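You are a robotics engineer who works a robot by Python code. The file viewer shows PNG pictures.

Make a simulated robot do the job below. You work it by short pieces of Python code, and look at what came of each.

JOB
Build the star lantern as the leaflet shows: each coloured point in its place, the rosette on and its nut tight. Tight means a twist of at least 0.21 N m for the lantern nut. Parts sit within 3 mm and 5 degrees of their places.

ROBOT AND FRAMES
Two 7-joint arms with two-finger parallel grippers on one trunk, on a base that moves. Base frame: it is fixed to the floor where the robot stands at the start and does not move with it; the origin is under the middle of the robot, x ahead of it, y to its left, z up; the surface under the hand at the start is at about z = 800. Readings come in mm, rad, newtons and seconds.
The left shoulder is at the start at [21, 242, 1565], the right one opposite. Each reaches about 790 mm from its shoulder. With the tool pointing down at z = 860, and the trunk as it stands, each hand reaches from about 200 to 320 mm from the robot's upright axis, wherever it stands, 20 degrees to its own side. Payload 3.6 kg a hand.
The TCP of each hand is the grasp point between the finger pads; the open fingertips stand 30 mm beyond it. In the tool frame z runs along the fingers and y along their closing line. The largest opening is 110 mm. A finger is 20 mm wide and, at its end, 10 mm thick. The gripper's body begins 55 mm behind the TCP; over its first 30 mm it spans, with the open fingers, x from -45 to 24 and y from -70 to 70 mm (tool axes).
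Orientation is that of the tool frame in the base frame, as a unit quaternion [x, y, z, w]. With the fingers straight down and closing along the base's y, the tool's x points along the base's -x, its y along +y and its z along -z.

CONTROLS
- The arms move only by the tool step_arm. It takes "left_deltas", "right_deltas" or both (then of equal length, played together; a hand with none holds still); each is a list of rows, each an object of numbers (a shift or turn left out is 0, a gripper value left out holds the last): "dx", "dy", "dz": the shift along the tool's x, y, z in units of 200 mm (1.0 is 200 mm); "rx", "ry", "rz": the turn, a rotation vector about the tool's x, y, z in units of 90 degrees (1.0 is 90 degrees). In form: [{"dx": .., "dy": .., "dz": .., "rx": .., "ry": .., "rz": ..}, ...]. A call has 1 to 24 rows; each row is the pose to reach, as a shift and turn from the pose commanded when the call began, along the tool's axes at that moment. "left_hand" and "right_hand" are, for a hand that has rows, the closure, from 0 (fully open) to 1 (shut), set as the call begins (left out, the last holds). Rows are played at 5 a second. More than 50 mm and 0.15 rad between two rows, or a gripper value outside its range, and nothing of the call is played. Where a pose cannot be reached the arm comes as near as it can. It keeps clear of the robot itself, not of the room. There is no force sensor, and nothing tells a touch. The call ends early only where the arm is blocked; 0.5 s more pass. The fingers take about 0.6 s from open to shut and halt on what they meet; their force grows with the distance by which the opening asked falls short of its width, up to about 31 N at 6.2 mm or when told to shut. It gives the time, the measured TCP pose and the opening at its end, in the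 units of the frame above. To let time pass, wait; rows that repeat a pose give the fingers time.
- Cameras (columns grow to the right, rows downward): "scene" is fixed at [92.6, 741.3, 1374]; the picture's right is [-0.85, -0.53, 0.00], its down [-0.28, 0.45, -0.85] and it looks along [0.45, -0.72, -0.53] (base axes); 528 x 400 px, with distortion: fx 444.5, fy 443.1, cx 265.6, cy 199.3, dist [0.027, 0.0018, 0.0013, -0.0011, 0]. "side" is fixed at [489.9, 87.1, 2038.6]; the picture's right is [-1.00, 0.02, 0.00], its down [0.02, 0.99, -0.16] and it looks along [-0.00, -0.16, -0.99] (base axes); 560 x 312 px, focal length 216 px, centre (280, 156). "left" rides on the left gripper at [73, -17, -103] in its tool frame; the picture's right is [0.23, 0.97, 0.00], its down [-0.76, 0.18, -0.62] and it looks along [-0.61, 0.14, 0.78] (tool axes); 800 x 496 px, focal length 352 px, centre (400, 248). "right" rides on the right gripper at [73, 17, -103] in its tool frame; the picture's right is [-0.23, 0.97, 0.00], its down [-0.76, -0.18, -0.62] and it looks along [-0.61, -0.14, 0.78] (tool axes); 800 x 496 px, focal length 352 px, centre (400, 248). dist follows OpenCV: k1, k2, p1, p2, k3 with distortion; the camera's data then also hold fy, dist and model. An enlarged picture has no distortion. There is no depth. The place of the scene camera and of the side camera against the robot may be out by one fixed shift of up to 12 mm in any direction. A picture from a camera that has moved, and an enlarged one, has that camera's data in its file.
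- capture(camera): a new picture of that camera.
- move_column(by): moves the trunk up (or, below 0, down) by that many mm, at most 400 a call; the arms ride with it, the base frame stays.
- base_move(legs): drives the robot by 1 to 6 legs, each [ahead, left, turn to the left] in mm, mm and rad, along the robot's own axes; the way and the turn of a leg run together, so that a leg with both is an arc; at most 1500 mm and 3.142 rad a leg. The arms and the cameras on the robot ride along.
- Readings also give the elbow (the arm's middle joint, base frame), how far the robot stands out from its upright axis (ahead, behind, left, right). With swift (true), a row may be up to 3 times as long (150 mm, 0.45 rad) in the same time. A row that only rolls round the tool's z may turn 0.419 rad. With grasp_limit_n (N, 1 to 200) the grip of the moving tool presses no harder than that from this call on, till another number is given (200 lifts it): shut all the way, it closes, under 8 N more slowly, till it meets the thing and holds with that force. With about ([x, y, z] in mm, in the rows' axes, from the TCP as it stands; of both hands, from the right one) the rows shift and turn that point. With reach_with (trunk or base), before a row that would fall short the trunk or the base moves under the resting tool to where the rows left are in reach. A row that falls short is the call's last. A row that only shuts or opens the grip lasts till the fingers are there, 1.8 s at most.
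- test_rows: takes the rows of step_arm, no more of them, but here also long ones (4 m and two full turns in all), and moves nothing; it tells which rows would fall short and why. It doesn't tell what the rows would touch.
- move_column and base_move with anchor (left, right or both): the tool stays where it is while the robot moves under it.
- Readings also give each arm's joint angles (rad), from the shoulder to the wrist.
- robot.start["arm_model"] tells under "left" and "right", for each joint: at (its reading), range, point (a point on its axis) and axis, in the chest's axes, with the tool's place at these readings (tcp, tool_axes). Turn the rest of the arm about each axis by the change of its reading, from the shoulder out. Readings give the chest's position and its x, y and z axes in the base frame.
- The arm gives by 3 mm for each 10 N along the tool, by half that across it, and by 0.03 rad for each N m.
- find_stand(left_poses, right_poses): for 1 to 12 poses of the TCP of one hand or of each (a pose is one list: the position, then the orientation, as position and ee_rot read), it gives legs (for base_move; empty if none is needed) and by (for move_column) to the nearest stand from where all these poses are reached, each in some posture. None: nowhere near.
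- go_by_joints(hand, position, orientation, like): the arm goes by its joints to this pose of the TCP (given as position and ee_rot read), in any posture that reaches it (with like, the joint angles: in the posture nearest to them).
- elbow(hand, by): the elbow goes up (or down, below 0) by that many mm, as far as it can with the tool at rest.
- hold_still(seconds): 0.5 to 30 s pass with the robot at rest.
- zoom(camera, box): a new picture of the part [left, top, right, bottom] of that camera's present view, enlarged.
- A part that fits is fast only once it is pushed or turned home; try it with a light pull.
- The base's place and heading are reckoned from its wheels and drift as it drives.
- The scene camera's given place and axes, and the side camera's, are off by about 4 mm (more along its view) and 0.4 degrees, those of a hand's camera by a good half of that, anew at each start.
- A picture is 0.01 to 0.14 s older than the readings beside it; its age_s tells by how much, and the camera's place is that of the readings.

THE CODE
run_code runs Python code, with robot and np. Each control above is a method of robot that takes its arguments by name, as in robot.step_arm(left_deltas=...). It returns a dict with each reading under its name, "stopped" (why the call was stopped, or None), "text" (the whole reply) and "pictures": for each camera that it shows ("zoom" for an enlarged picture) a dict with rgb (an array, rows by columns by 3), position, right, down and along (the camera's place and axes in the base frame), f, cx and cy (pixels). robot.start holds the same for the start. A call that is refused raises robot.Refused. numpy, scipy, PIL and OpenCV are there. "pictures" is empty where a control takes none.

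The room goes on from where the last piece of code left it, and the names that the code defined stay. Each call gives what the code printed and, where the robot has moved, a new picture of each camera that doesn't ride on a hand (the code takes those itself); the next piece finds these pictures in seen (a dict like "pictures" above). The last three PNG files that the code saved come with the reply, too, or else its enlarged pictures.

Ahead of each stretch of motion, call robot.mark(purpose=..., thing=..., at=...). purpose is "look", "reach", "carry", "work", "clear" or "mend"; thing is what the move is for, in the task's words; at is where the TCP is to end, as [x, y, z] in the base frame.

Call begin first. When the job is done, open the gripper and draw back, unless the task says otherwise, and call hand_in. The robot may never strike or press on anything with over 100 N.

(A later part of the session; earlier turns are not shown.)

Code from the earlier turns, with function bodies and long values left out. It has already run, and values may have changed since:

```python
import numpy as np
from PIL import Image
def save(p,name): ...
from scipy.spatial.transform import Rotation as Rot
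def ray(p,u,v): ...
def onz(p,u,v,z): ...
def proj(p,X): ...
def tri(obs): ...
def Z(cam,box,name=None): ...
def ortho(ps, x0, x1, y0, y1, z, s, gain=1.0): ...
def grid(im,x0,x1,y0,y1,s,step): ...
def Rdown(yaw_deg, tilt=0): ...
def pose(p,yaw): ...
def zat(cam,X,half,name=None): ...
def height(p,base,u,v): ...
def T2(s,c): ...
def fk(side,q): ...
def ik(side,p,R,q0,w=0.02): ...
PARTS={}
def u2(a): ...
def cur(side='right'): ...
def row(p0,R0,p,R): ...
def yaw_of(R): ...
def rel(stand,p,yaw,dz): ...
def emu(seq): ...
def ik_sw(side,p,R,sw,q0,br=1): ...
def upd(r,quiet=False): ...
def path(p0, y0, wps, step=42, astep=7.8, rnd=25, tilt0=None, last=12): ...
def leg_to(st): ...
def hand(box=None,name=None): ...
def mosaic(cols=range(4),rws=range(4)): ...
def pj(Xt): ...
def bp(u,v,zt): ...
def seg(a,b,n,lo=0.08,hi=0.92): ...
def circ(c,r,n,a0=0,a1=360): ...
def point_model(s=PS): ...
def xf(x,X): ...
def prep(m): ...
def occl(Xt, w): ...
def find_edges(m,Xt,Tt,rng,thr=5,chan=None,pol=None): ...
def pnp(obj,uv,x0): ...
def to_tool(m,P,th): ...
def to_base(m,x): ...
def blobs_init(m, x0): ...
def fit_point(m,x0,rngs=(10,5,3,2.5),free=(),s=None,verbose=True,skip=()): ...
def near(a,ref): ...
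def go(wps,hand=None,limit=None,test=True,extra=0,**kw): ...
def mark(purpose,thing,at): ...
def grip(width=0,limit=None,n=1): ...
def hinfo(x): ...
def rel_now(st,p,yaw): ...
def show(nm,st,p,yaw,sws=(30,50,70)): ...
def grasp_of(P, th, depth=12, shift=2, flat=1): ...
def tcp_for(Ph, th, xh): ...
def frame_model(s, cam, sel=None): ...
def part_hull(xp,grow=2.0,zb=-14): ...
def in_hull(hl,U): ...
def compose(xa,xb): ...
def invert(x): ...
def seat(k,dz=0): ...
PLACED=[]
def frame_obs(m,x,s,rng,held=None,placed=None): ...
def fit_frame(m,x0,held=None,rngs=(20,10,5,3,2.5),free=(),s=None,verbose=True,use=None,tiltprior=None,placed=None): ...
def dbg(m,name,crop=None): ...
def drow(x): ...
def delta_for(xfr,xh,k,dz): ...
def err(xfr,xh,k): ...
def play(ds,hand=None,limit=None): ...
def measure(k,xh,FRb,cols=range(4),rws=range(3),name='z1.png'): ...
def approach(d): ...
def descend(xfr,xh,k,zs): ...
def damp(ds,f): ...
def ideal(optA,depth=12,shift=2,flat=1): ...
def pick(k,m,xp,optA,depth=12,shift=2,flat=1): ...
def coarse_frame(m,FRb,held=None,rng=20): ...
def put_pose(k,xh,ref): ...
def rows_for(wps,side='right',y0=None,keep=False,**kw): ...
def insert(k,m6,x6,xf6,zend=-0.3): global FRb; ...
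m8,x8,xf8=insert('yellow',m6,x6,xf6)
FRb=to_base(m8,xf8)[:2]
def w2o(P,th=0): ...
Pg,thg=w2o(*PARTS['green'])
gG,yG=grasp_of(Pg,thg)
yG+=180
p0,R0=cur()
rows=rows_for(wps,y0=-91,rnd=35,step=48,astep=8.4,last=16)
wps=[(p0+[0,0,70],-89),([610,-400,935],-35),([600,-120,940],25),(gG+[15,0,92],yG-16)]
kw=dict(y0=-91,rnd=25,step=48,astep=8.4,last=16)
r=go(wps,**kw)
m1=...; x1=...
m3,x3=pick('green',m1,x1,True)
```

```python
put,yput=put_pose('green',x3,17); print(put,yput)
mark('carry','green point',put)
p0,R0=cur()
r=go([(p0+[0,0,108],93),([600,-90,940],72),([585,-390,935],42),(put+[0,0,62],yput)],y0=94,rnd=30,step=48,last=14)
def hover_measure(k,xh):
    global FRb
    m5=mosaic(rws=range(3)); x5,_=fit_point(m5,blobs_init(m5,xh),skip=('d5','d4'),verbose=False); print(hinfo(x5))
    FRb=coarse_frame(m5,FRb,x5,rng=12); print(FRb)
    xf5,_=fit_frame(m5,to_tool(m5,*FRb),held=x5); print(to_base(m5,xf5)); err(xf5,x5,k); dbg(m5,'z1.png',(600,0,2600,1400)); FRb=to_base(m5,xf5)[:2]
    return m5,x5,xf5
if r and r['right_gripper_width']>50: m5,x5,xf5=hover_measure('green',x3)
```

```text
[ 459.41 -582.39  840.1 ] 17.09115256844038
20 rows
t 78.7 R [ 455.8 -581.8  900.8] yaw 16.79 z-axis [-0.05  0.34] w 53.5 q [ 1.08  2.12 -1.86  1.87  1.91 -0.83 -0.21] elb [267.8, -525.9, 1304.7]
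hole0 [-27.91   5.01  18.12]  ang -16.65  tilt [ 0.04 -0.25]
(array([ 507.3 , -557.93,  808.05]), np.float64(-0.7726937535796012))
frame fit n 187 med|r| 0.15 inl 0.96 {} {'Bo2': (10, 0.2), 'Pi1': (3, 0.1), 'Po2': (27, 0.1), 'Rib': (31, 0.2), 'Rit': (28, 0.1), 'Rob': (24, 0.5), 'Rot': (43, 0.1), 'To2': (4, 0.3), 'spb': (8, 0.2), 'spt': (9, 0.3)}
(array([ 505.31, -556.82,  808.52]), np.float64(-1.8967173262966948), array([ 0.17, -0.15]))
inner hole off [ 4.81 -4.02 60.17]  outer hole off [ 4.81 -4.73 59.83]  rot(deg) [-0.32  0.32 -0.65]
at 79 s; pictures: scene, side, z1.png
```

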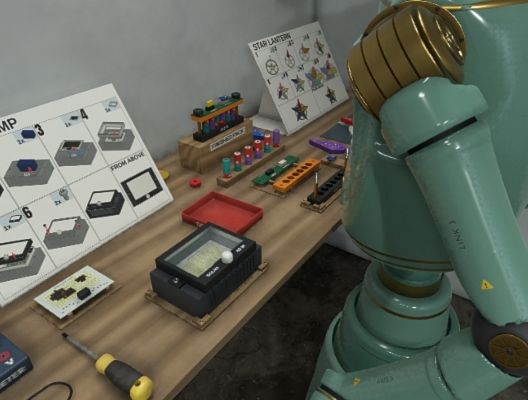

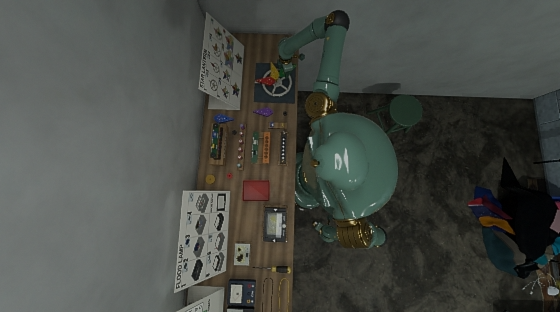

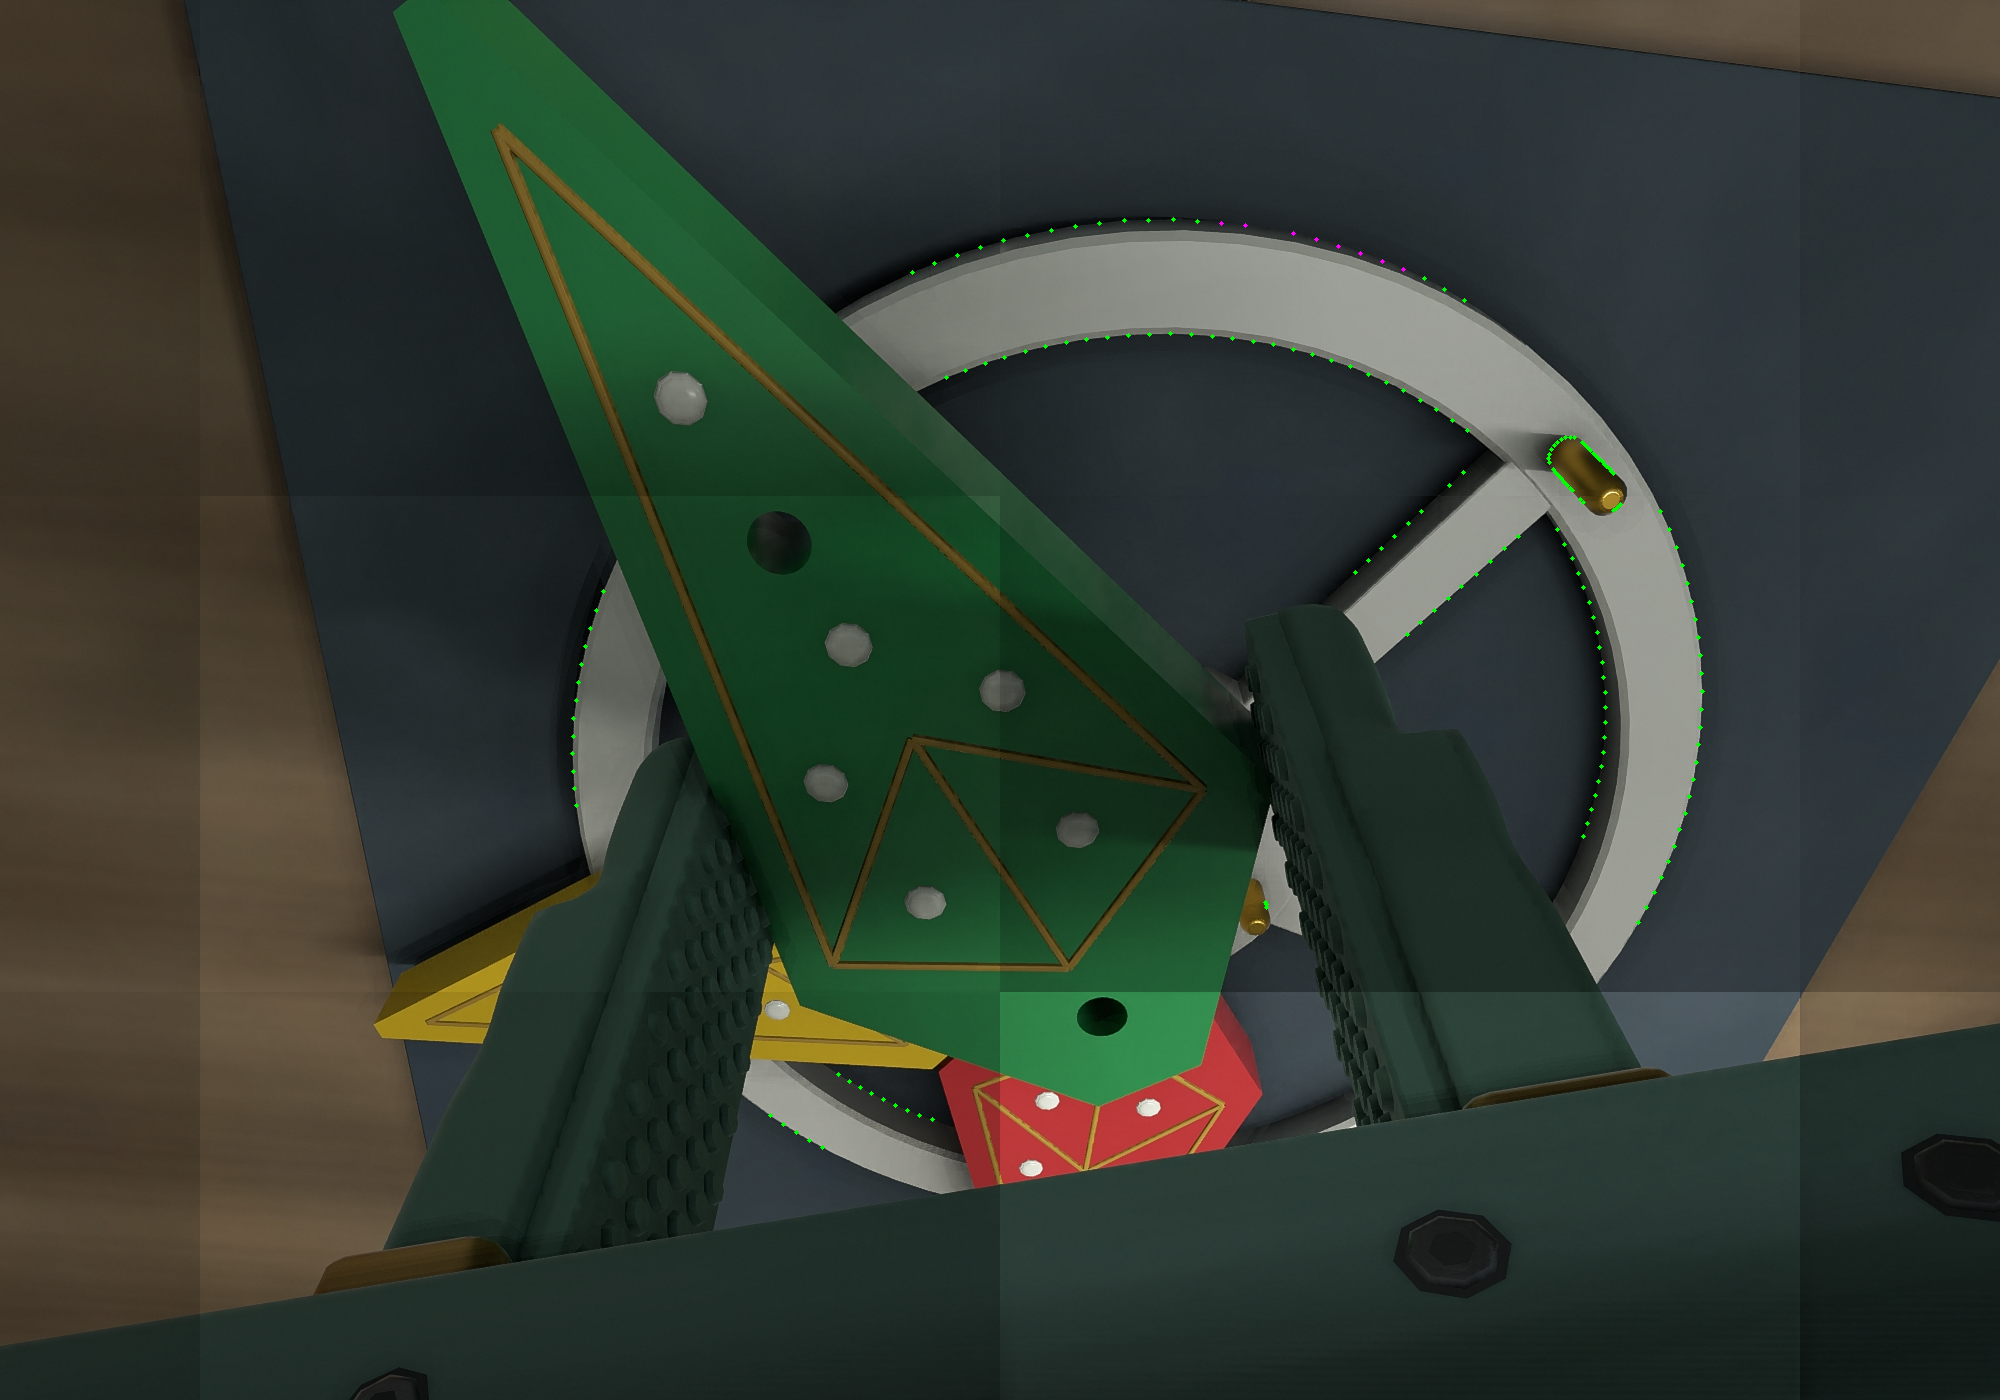

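```python
mark('carry','green point',put_pose('green',x5,17)[0])
play(approach(delta_for(xf5,x5,'green',21)))
m6,x6,xf6=measure('green',x5,FRb); o=err(xf6,x6,'green')
if np.abs(o[:,:2]).max()<1.2 and (np.abs(m6['dbg'][1])<1).mean()>0.8: m8,x8,xf8=insert('green',m6,x6,xf6)
```

```text
t 79.9 R [ 461.6 -582.8  861.4] yaw 17.25 z-axis [ 0.15 -0.21] w 53.5 q [ 1.12  2.   -1.98  1.79  1.84 -0.73 -0.2 ] elb [294.0, -538.0, 1284.3]
held hole0 [-27.89   5.01  18.06]  ang -16.67  tilt [ 0.11 -0.31]
frame (array([ 505.23, -557.78,  808.4 ]), np.float64(-1.9895615706218708), array([-0.04,  0.06])) n 202 med 0.20 inl 0.97
inner hole off [-0.04 -0.31 20.95]  outer hole off [-0.04 -0.41 20.74]  rot(deg) [-0.08  0.2  -0.09]
inner hole off [-0.04 -0.31 20.95]  outer hole off [-0.04 -0.41 20.74]  rot(deg) [-0.08  0.2  -0.09]
t 81.1 R [ 462.6 -583.1  852.6] yaw 17.25 z-axis [-0.04 -0.47] w 53.5 q [ 1.12  1.98 -2.    1.77  1.82 -0.71 -0.2 ] elb [299.5, -539.4, 1277.4]
held hole0 [-27.89   5.01  18.07]  ang -16.68  tilt [ 0.13 -0.29]
frame (array([ 505.93, -557.59,  808.79]), np.float64(-1.9902610597892292), array([-0.22,  0.05])) n 190 med 0.20 inl 0.97
inner hole off [ 0.13  0.34 11.67]  outer hole off [ 0.12  0.25 11.94]  rot(deg) [-0.04 -0.25 -0.08]
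inner hole off [ 0.13  0.34 11.67]  outer hole off [ 0.12  0.25 11.94]  rot(deg) [-0.04 -0.25 -0.08]
t 82.4 R [ 461.9 -582.4  839.4] yaw 17.36 z-axis [ 0.13 -0.1 ] w 53.5 q [ 1.12  1.94 -2.04  1.74  1.82 -0.66 -0.22] elb [306.8, -535.0, 1272.3]
held hole0 [-27.9    5.01  18.08]  ang -16.68  tilt [ 0.14 -0.14]
frame (array([ 505.33, -557.24,  807.44]), np.float64(-2.0856730099593754), array([-0.02, -0.05])) n 169 med 0.22 inl 0.97
inner hole off [-0.16 -0.14 -0.07]  outer hole off [-0.16  0.   -0.27]  rot(deg) [0.08 0.18 0.13]
at 82 s; pictures: scene, side, z1.png
```

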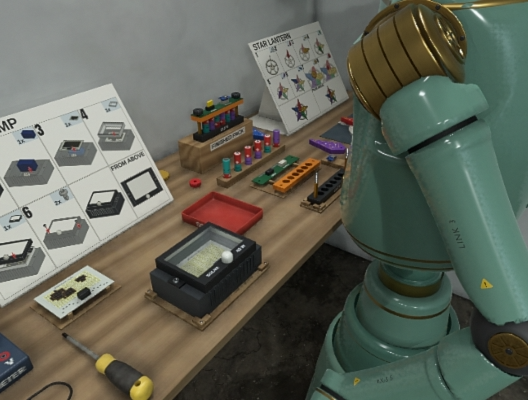

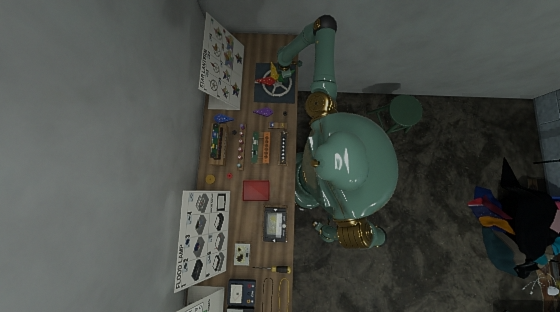

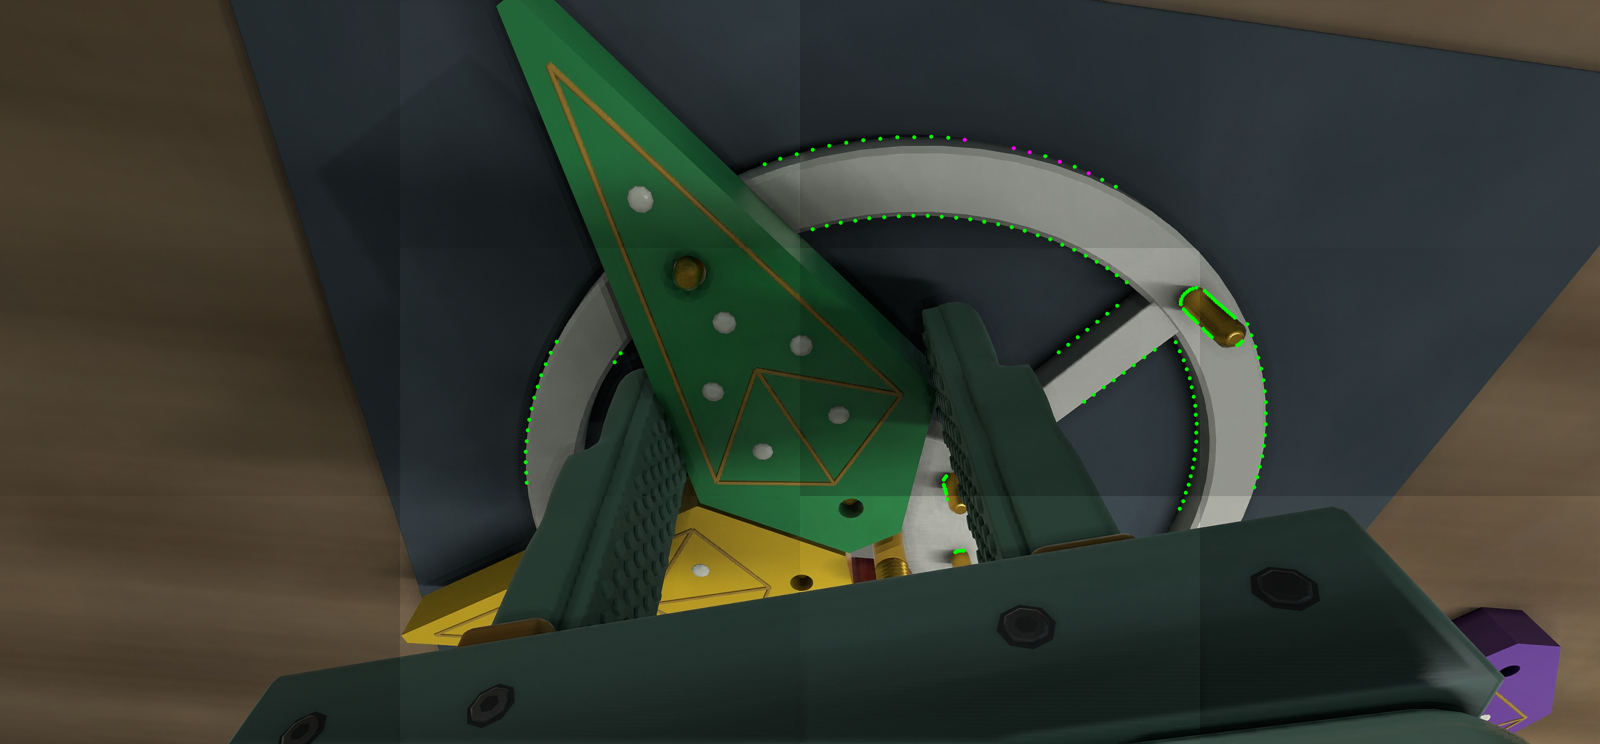

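```python
PLACED.append('green'); FRb=to_base(m8,xf8)[:2]
Pp=FRb[0]+[38.7,190.3,4.5]; thp=FRb[1]+0.6; gP,yP=grasp_of(Pp,thp); print(gP,yP)
p0,R0=cur()
mark('clear','green point',p0+[0,0,60])
grip(68)
mark('reach','purple point',gP)
r=go([(p0+[0,0,62],16),(gP+[0,0,70],yP)],y0=17,rnd=20,step=48,last=14)
if r:
    m1=mosaic(rws=(0,1,2)); x1,_=fit_point(m1,blobs_init(m1,to_tool(m1,Pp,thp))); print(to_base(m1,x1))
    Image.fromarray(m1['rgb'][:1488]).resize((1600,744)).save('z2.png')
    if np.linalg.norm(to_base(m1,x1)[0]-Pp)<6: m3,x3=pick('purple',m1,x1,False)
```

```text
[ 571.74 -370.61  829.94] -18.3088661785474
t 83.0 R [ 462.  -582.6  839. ] yaw 17.36 z-axis [ 0.13 -0.1 ] w 68.3 q [ 1.12  1.94 -2.04  1.74  1.82 -0.66 -0.22] elb [305.5, -540.4, 1271.4]
9 rows
t 86.0 R [ 570.7 -369.3  899.7] yaw -18.19 z-axis [-0.05 -0.34] w 68.3 q [ 0.95  1.69 -1.45  2.23  1.57 -1.24  1.51] elb [386.7, -536.0, 1239.4]
point fit n 278 med|r| 0.12 inl 1.00 {} {'d0': -0.1, 'd1': -0.1, 'd2': -0.2, 'd3': -0.3, 'd4': -0.3, 'd5': 0.0, 'e0': -0.1, 'e1': -0.0, 'e2': -0.1, 'e3': 0.0, 'e4': 0.1, 'e5': -0.0, 'h0': -0.1, 'h1': 0.0}
(array([ 542.73, -365.42,  812.31]), np.float64(-1.6760114796643917), array([-0.03,  0.08]))
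t 87.5 R [ 570.7 -370.2  830.9] yaw -18.19 z-axis [ 0.23 -0.04] w 68.3 q [ 0.85  1.55 -1.54  2.08  1.37 -1.06  1.51] elb [416.1, -528.6, 1209.1]
before hole0 [27.3  -4.43 18.17]  ang 163.44  tilt [-0.16  0.06]  ideal hole0 [27.46 -5.22 18.  ]  ang 163.18  tilt [-0.  0.]
t 88.7 R [ 570.7 -370.3  831.1] yaw -18.19 z-axis [ 0.23 -0.04] w 53.2 q [ 0.85  1.55 -1.54  2.08  1.37 -1.06  1.51] elb [416.1, -528.6, 1209.1]
point fit n 197 med|r| 0.15 inl 0.94 {} {'d0': -0.0, 'd1': -0.4, 'd2': -0.2, 'd3': -0.4, 'e0': -0.0, 'e1': -0.0, 'e3': 0.1, 'e4': 0.1, 'e5': -0.0, 'h0': -0.3, 'h1': -0.1}
held hole0 [27.49 -5.48 18.28]  ang 163.45  tilt [-0.18  0.02]
at 89 s; pictures: scene, side, z2.png, z1.png
```

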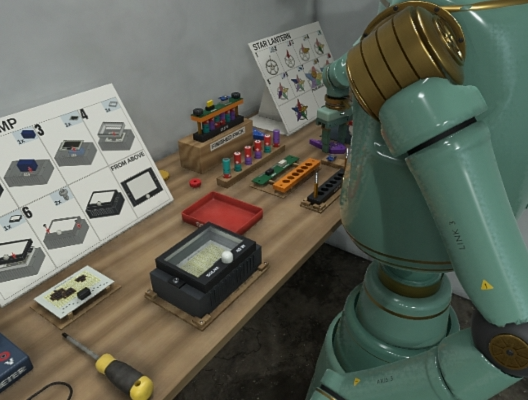

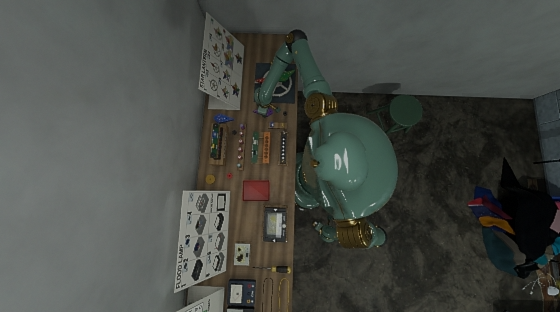

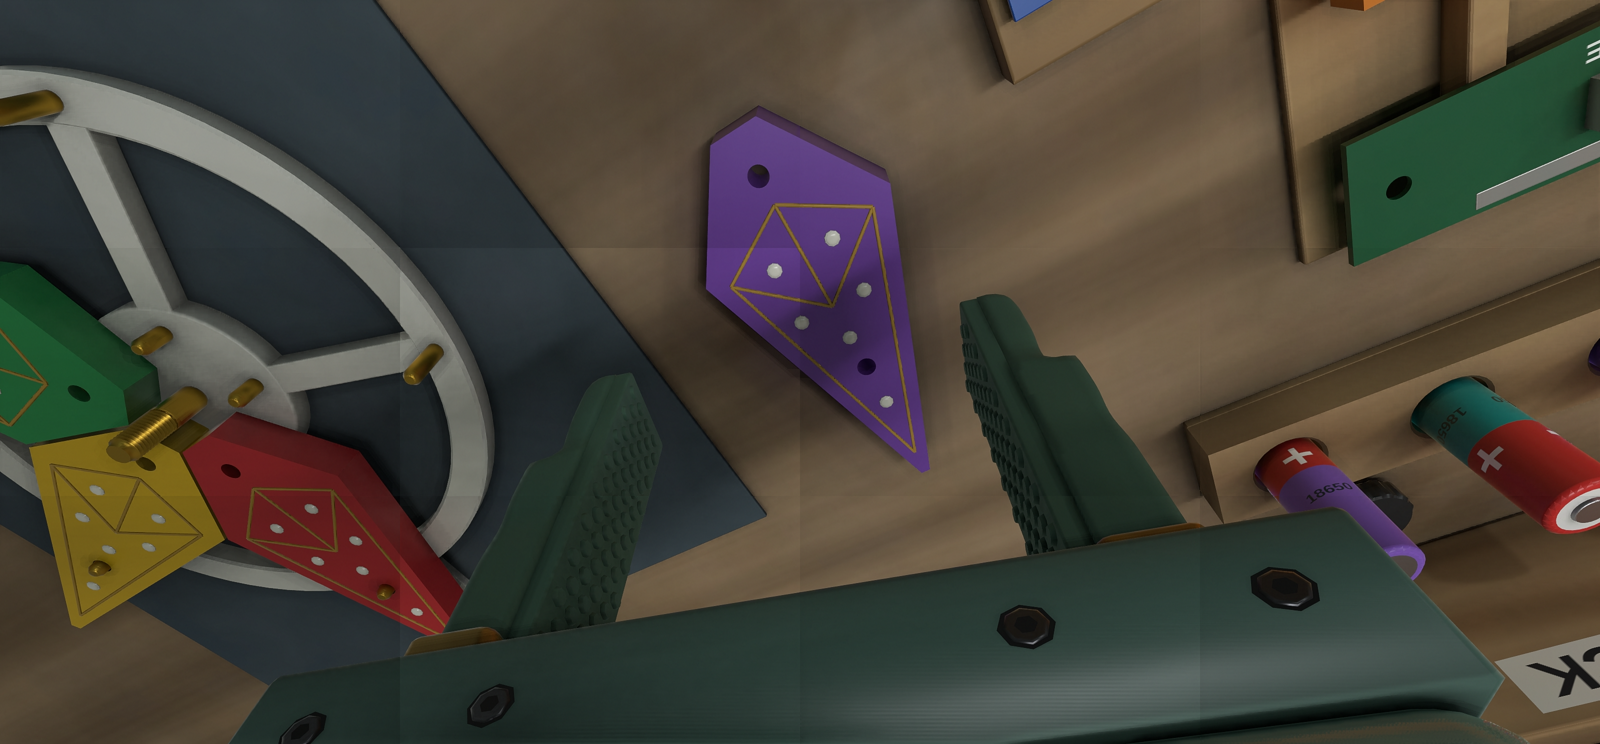

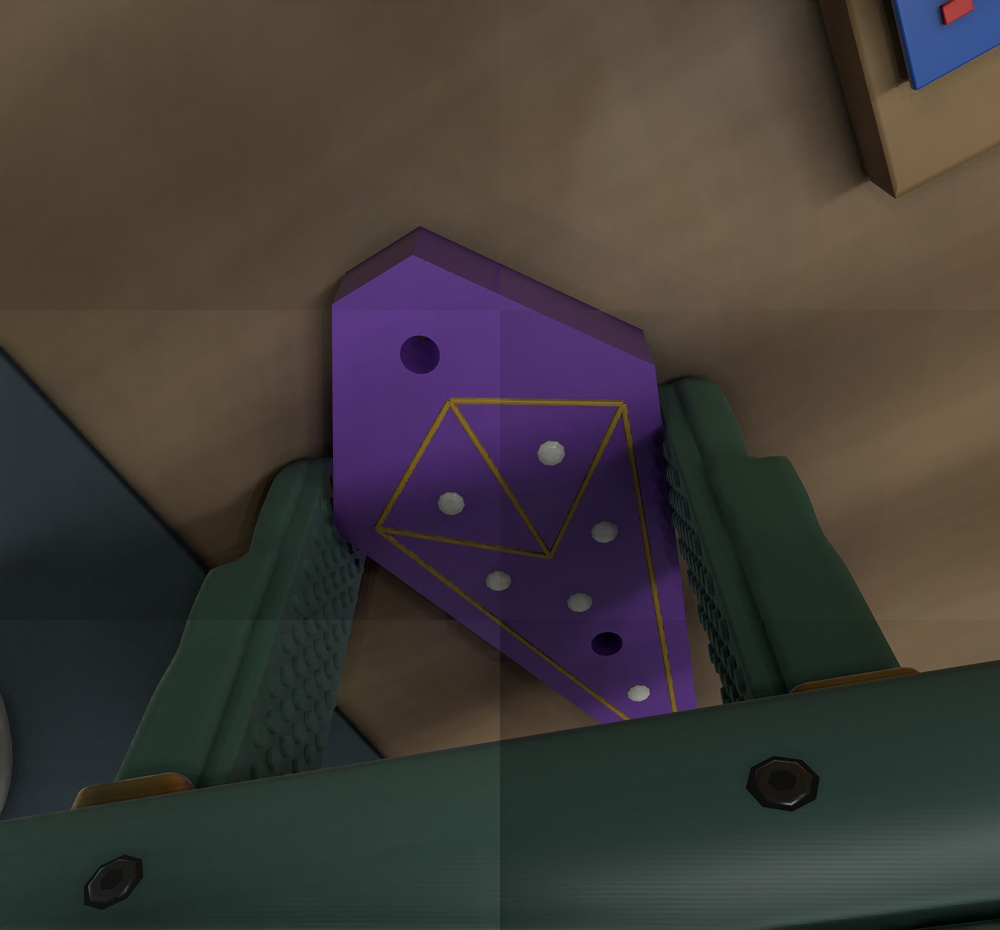

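```python
put,yput=put_pose('purple',x3,125); print(put,yput)
mark('carry','purple point',put)
p0,R0=cur()
r=go([(p0+[-3,-5,62],-14),(put+[0,0,58],yput)],y0=-18,rnd=25,step=46,astep=8.3,last=16)
if r and r['right_gripper_width']>50: m5,x5,xf5=hover_measure('purple',x3)
```

```text
[ 467.63 -524.42  839.72] 125.36760608428604
20 rows
t 93.8 R [ 467.5 -522.7  897. ] yaw 124.97 z-axis [-0.41  0.21] w 53.2 q [ 0.98  2.09 -1.78  2.06  1.7  -0.81 -1.78] elb [283.7, -527.0, 1310.9]
hole0 [27.48 -5.47 18.29]  ang 163.46  tilt [-0.21 -0.07]
(array([ 505.08, -558.63,  807.44]), np.float64(-0.08567300995936677))
frame fit n 184 med|r| 0.22 inl 0.98 {} {'Bi1': (10, 0.1), 'Bi2': (10, 0.3), 'Bo1': (10, 0.5), 'Pi1': (18, 0.2), 'Pi2': (3, 0.1), 'Po1': (30, 0.2), 'Rib': (40, 0.3), 'Rot': (43, 0.1), 'To1': (4, 0.0), 'spt': (16, 0.6)}
(array([ 504.73, -556.2 ,  807.71]), np.float64(-2.001181166241922), array([-0.03, -0.01]))
inner hole off [ 0.28 -0.61 56.79]  outer hole off [ 0.28 -1.14 57.1 ]  rot(deg) [ 0.24 -0.28 -0.49]
at 94 s; pictures: scene, side, z1.png
```

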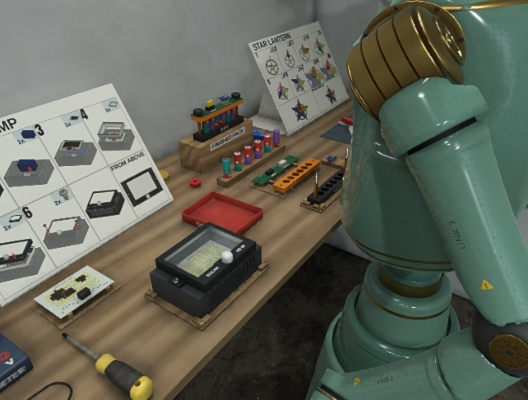

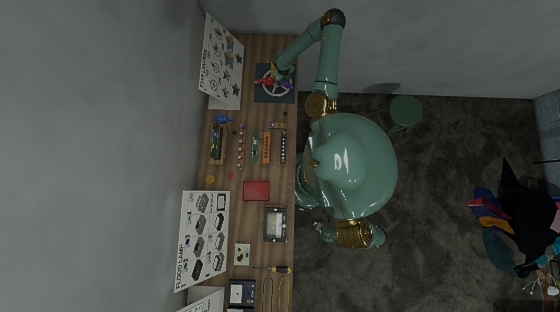

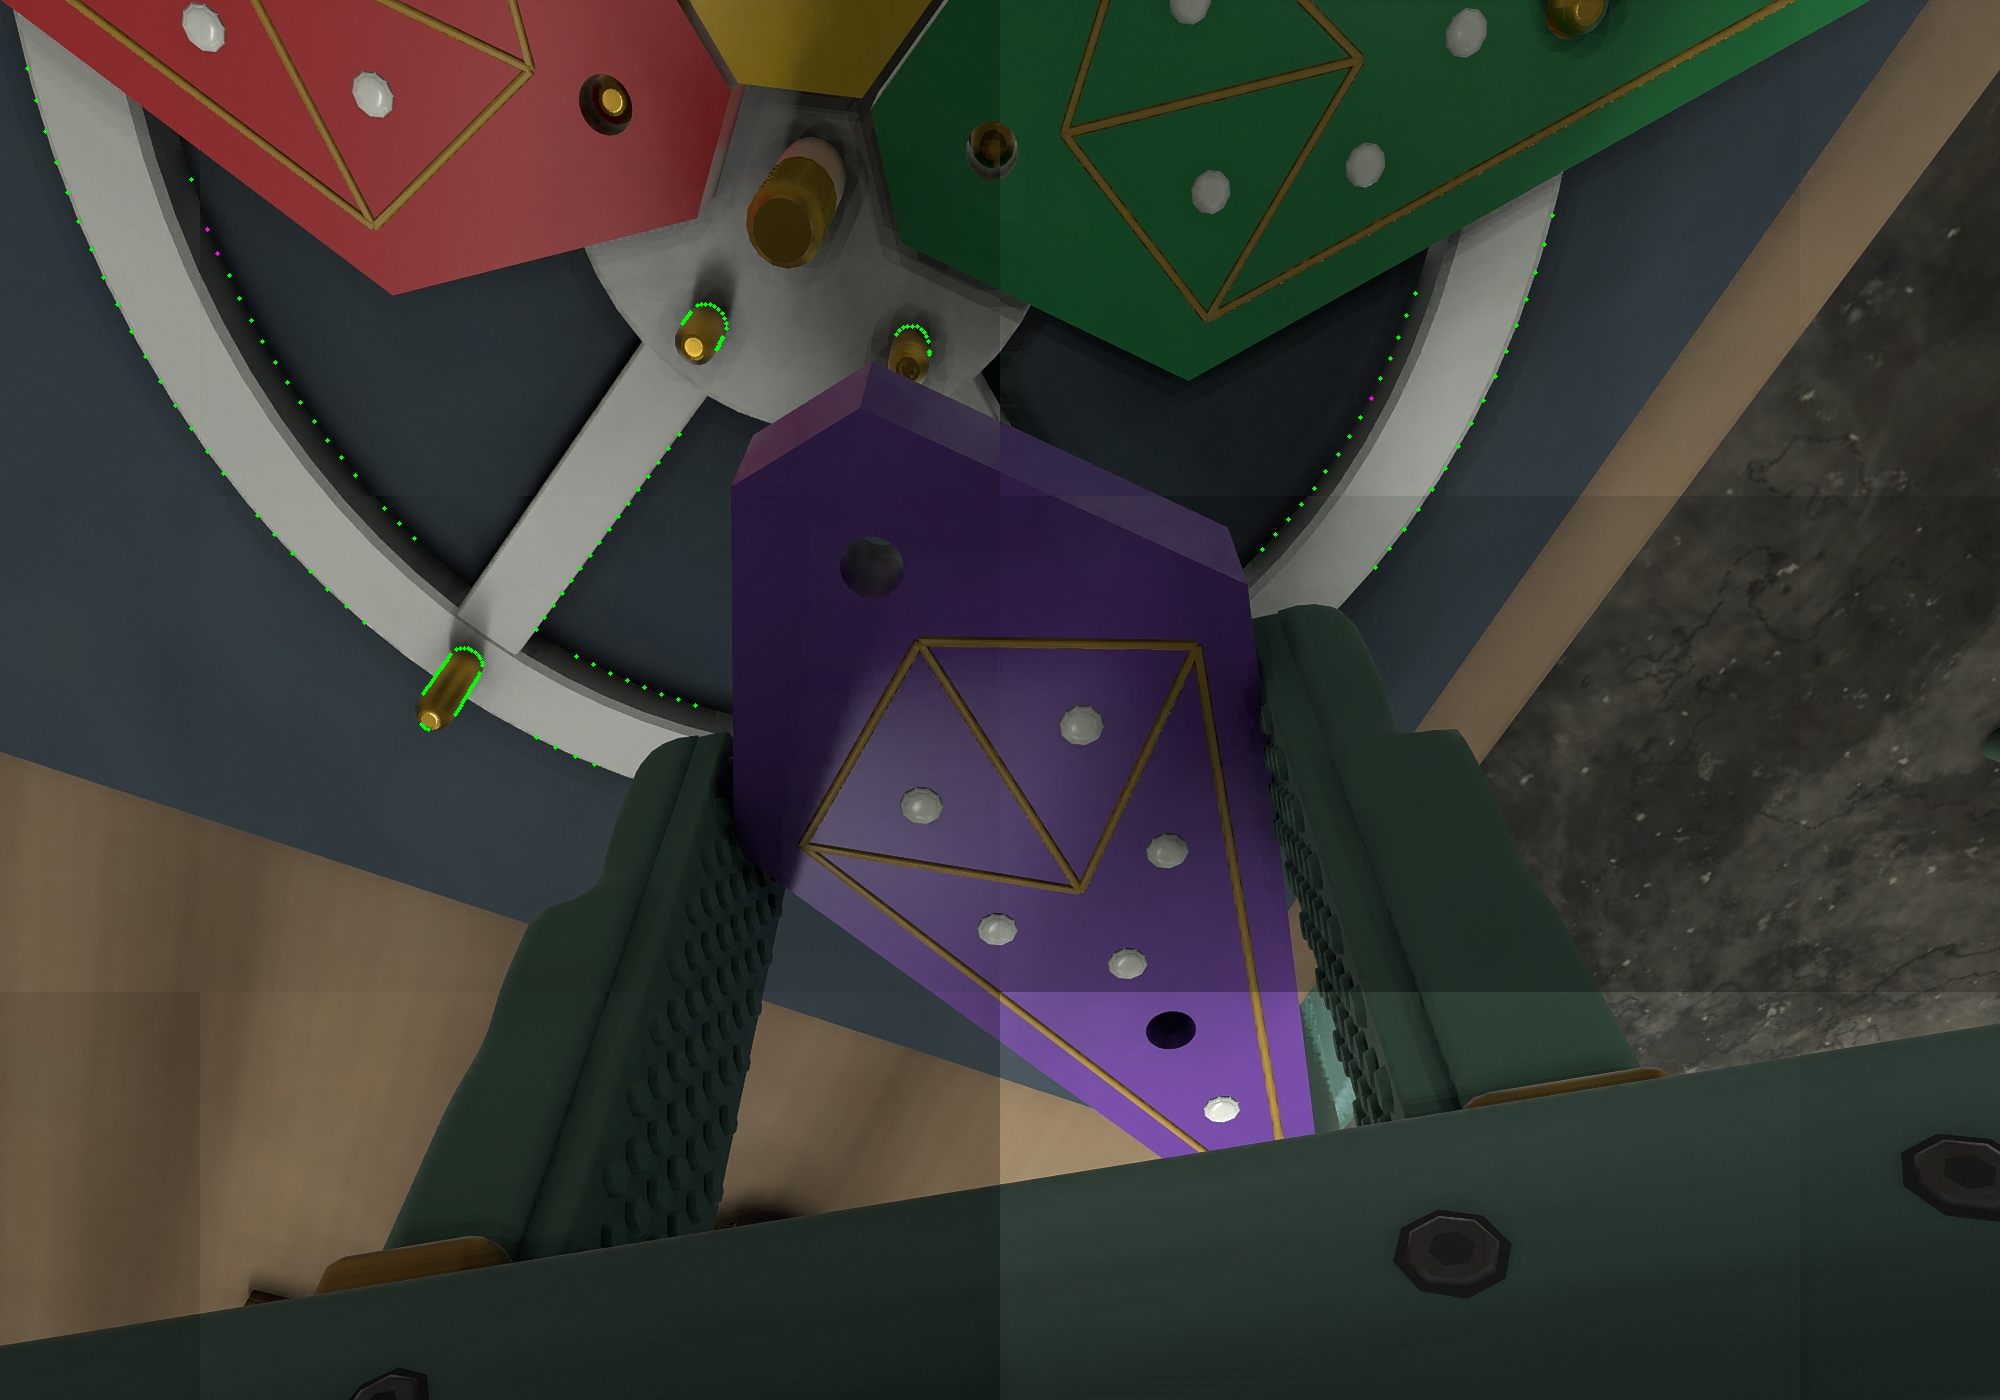

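```python
mark('carry','purple point',put_pose('purple',x5,125)[0])
play(approach(delta_for(xf5,x5,'purple',21)))
m6,x6,xf6=measure('purple',x5,FRb); o=err(xf6,x6,'purple')
if np.abs(o[:,:2]).max()<1.2 and (np.abs(m6['dbg'][1])<1).mean()>0.8: m8,x8,xf8=insert('purple',m6,x6,xf6)
```

```text
t 95.1 R [ 466. -524.  861.] yaw 125.49 z-axis [0.15 0.05] w 53.2 q [ 0.98  1.99 -1.88  2.    1.59 -0.69 -1.76] elb [304.1, -538.8, 1294.7]
held hole0 [27.48 -5.47 18.27]  ang 163.47  tilt [-0.22 -0.07]
frame (array([ 503.25, -556.56,  807.8 ]), np.float64(-1.9672923579664838), array([ 0.08, -0.  ])) n 157 med 0.25 inl 0.97
inner hole off [-0.58 -0.19 20.94]  outer hole off [-0.58 -0.21 20.56]  rot(deg) [-0.05  0.35 -0.02]
inner hole off [-0.58 -0.19 20.94]  outer hole off [-0.58 -0.21 20.56]  rot(deg) [-0.05  0.35 -0.02]
t 96.2 R [ 466.5 -524.7  853.7] yaw 125.90 z-axis [-0.1   0.56] w 53.2 q [ 0.98  1.97 -1.9   1.97  1.6  -0.67 -1.78] elb [311.9, -535.9, 1288.6]
held hole0 [27.49 -5.46 18.25]  ang 163.48  tilt [-0.24 -0.07]
frame (array([ 503.9 , -556.97,  808.45]), np.float64(-2.043053184743885), array([ 0.02, -0.07])) n 150 med 0.26 inl 0.98
inner hole off [-0.39 -0.21 12.76]  outer hole off [-0.39  0.29 12.92]  rot(deg) [-0.21 -0.15  0.46]
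inner hole off [-0.39 -0.21 12.76]  outer hole off [-0.39  0.29 12.92]  rot(deg) [-0.21 -0.15  0.46]
t 97.5 R [ 466.2 -524.   840. ] yaw 125.49 z-axis [0.1 0.2] w 53.2 q [ 0.98  1.93 -1.93  1.95  1.55 -0.63 -1.74] elb [321.6, -537.9, 1278.2]
held hole0 [27.51 -5.46 18.23]  ang 163.47  tilt [-0.22  0.01]
frame (array([ 504.21, -556.45,  807.55]), np.float64(-1.866935721335866), array([-0.02, -0.12])) n 147 med 0.29 inl 0.96
inner hole off [-0.02  0.25  0.16]  outer hole off [-0.02  0.12 -0.08]  rot(deg) [-0.07  0.23 -0.12]
at 98 s; pictures: scene, side, z1.png
```

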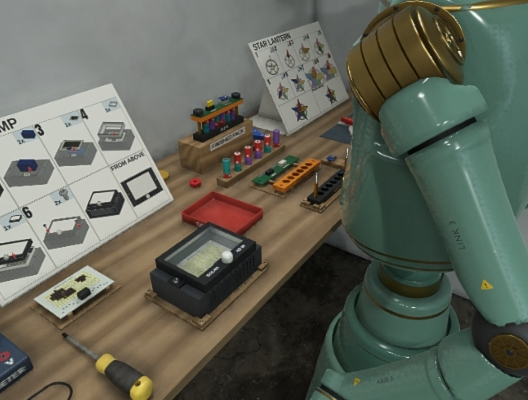

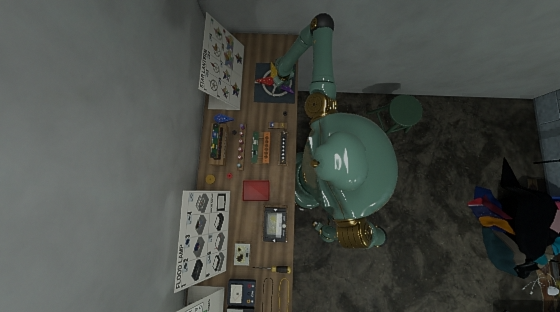

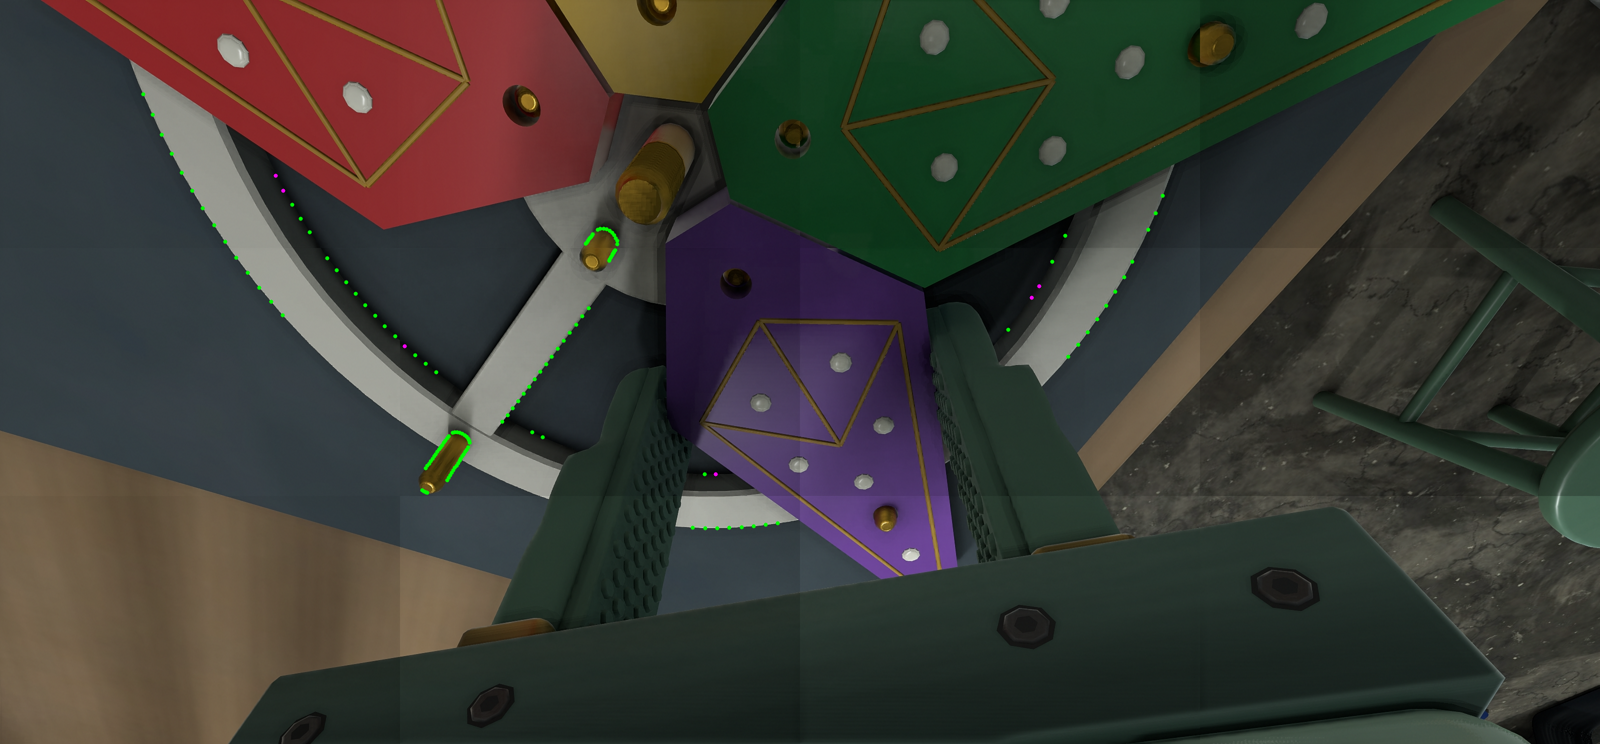

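```python
PLACED.append('purple'); FRb=to_base(m8,xf8)[:2]
Pb,thb=w2o(*PARTS['blue']); gB,yB=grasp_of(Pb,thb,depth=7,flat=-1); yB-=180; print(Pb,thb,gB,yB)
p0,R0=cur()
mark('clear','purple point',p0+[0,0,60])
grip(64)
mark('reach','blue point',gB)
r=go([(p0+[0,0,60],122),([620,-360,930],50),([745,-306,935],5)],y0=125,rnd=22,step=48,astep=8.3,last=14)
if r:
    m1=mosaic(rws=(0,1,2)); x1,_=fit_point(m1,blobs_init(m1,to_tool(m1,Pb,thb))); print(to_base(m1,x1))
    Image.fromarray(m1['rgb'][:1488]).resize((1600,744)).save('z1.png'); Image.fromarray(m1['rgb'][300:1400,900:2400]).save('z2.png')
```

```text
[ 866.33 -323.23  812.05] 176.59245783422546 [ 838.41 -324.53  835.05] 13.41565100281349
t 98.1 R [ 465.5 -524.4  839.4] yaw 125.49 z-axis [-0.2  0.1] w 64.3 q [ 0.98  1.93 -1.93  1.95  1.55 -0.63 -1.74] elb [321.1, -537.1, 1277.7]
18 rows
t 102.2 R [ 745.9 -307.   934.6] yaw 4.93 z-axis [-0.12  0.22] w 64.2 q [ 1.17  1.18 -1.25  1.7   1.9  -1.73  1.16] elb [511.5, -470.2, 1171.5]
point fit n 278 med|r| 0.20 inl 1.00 {} {'d0': -0.1, 'd1': -0.1, 'd2': -0.1, 'd3': -0.1, 'd4': -0.1, 'd5': -0.1, 'e0': 0.0, 'e1': 0.1, 'e2': 0.7, 'e3': -0.7, 'e4': -0.1, 'e5': -0.1, 'h0': 0.1, 'h1': 0.1}
(array([ 865.15, -328.21,  812.12]), np.float64(176.20256187719022), array([ 0.14, -0.21]))
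at 102 s; pictures: scene, side, z1.png, z2.png
```

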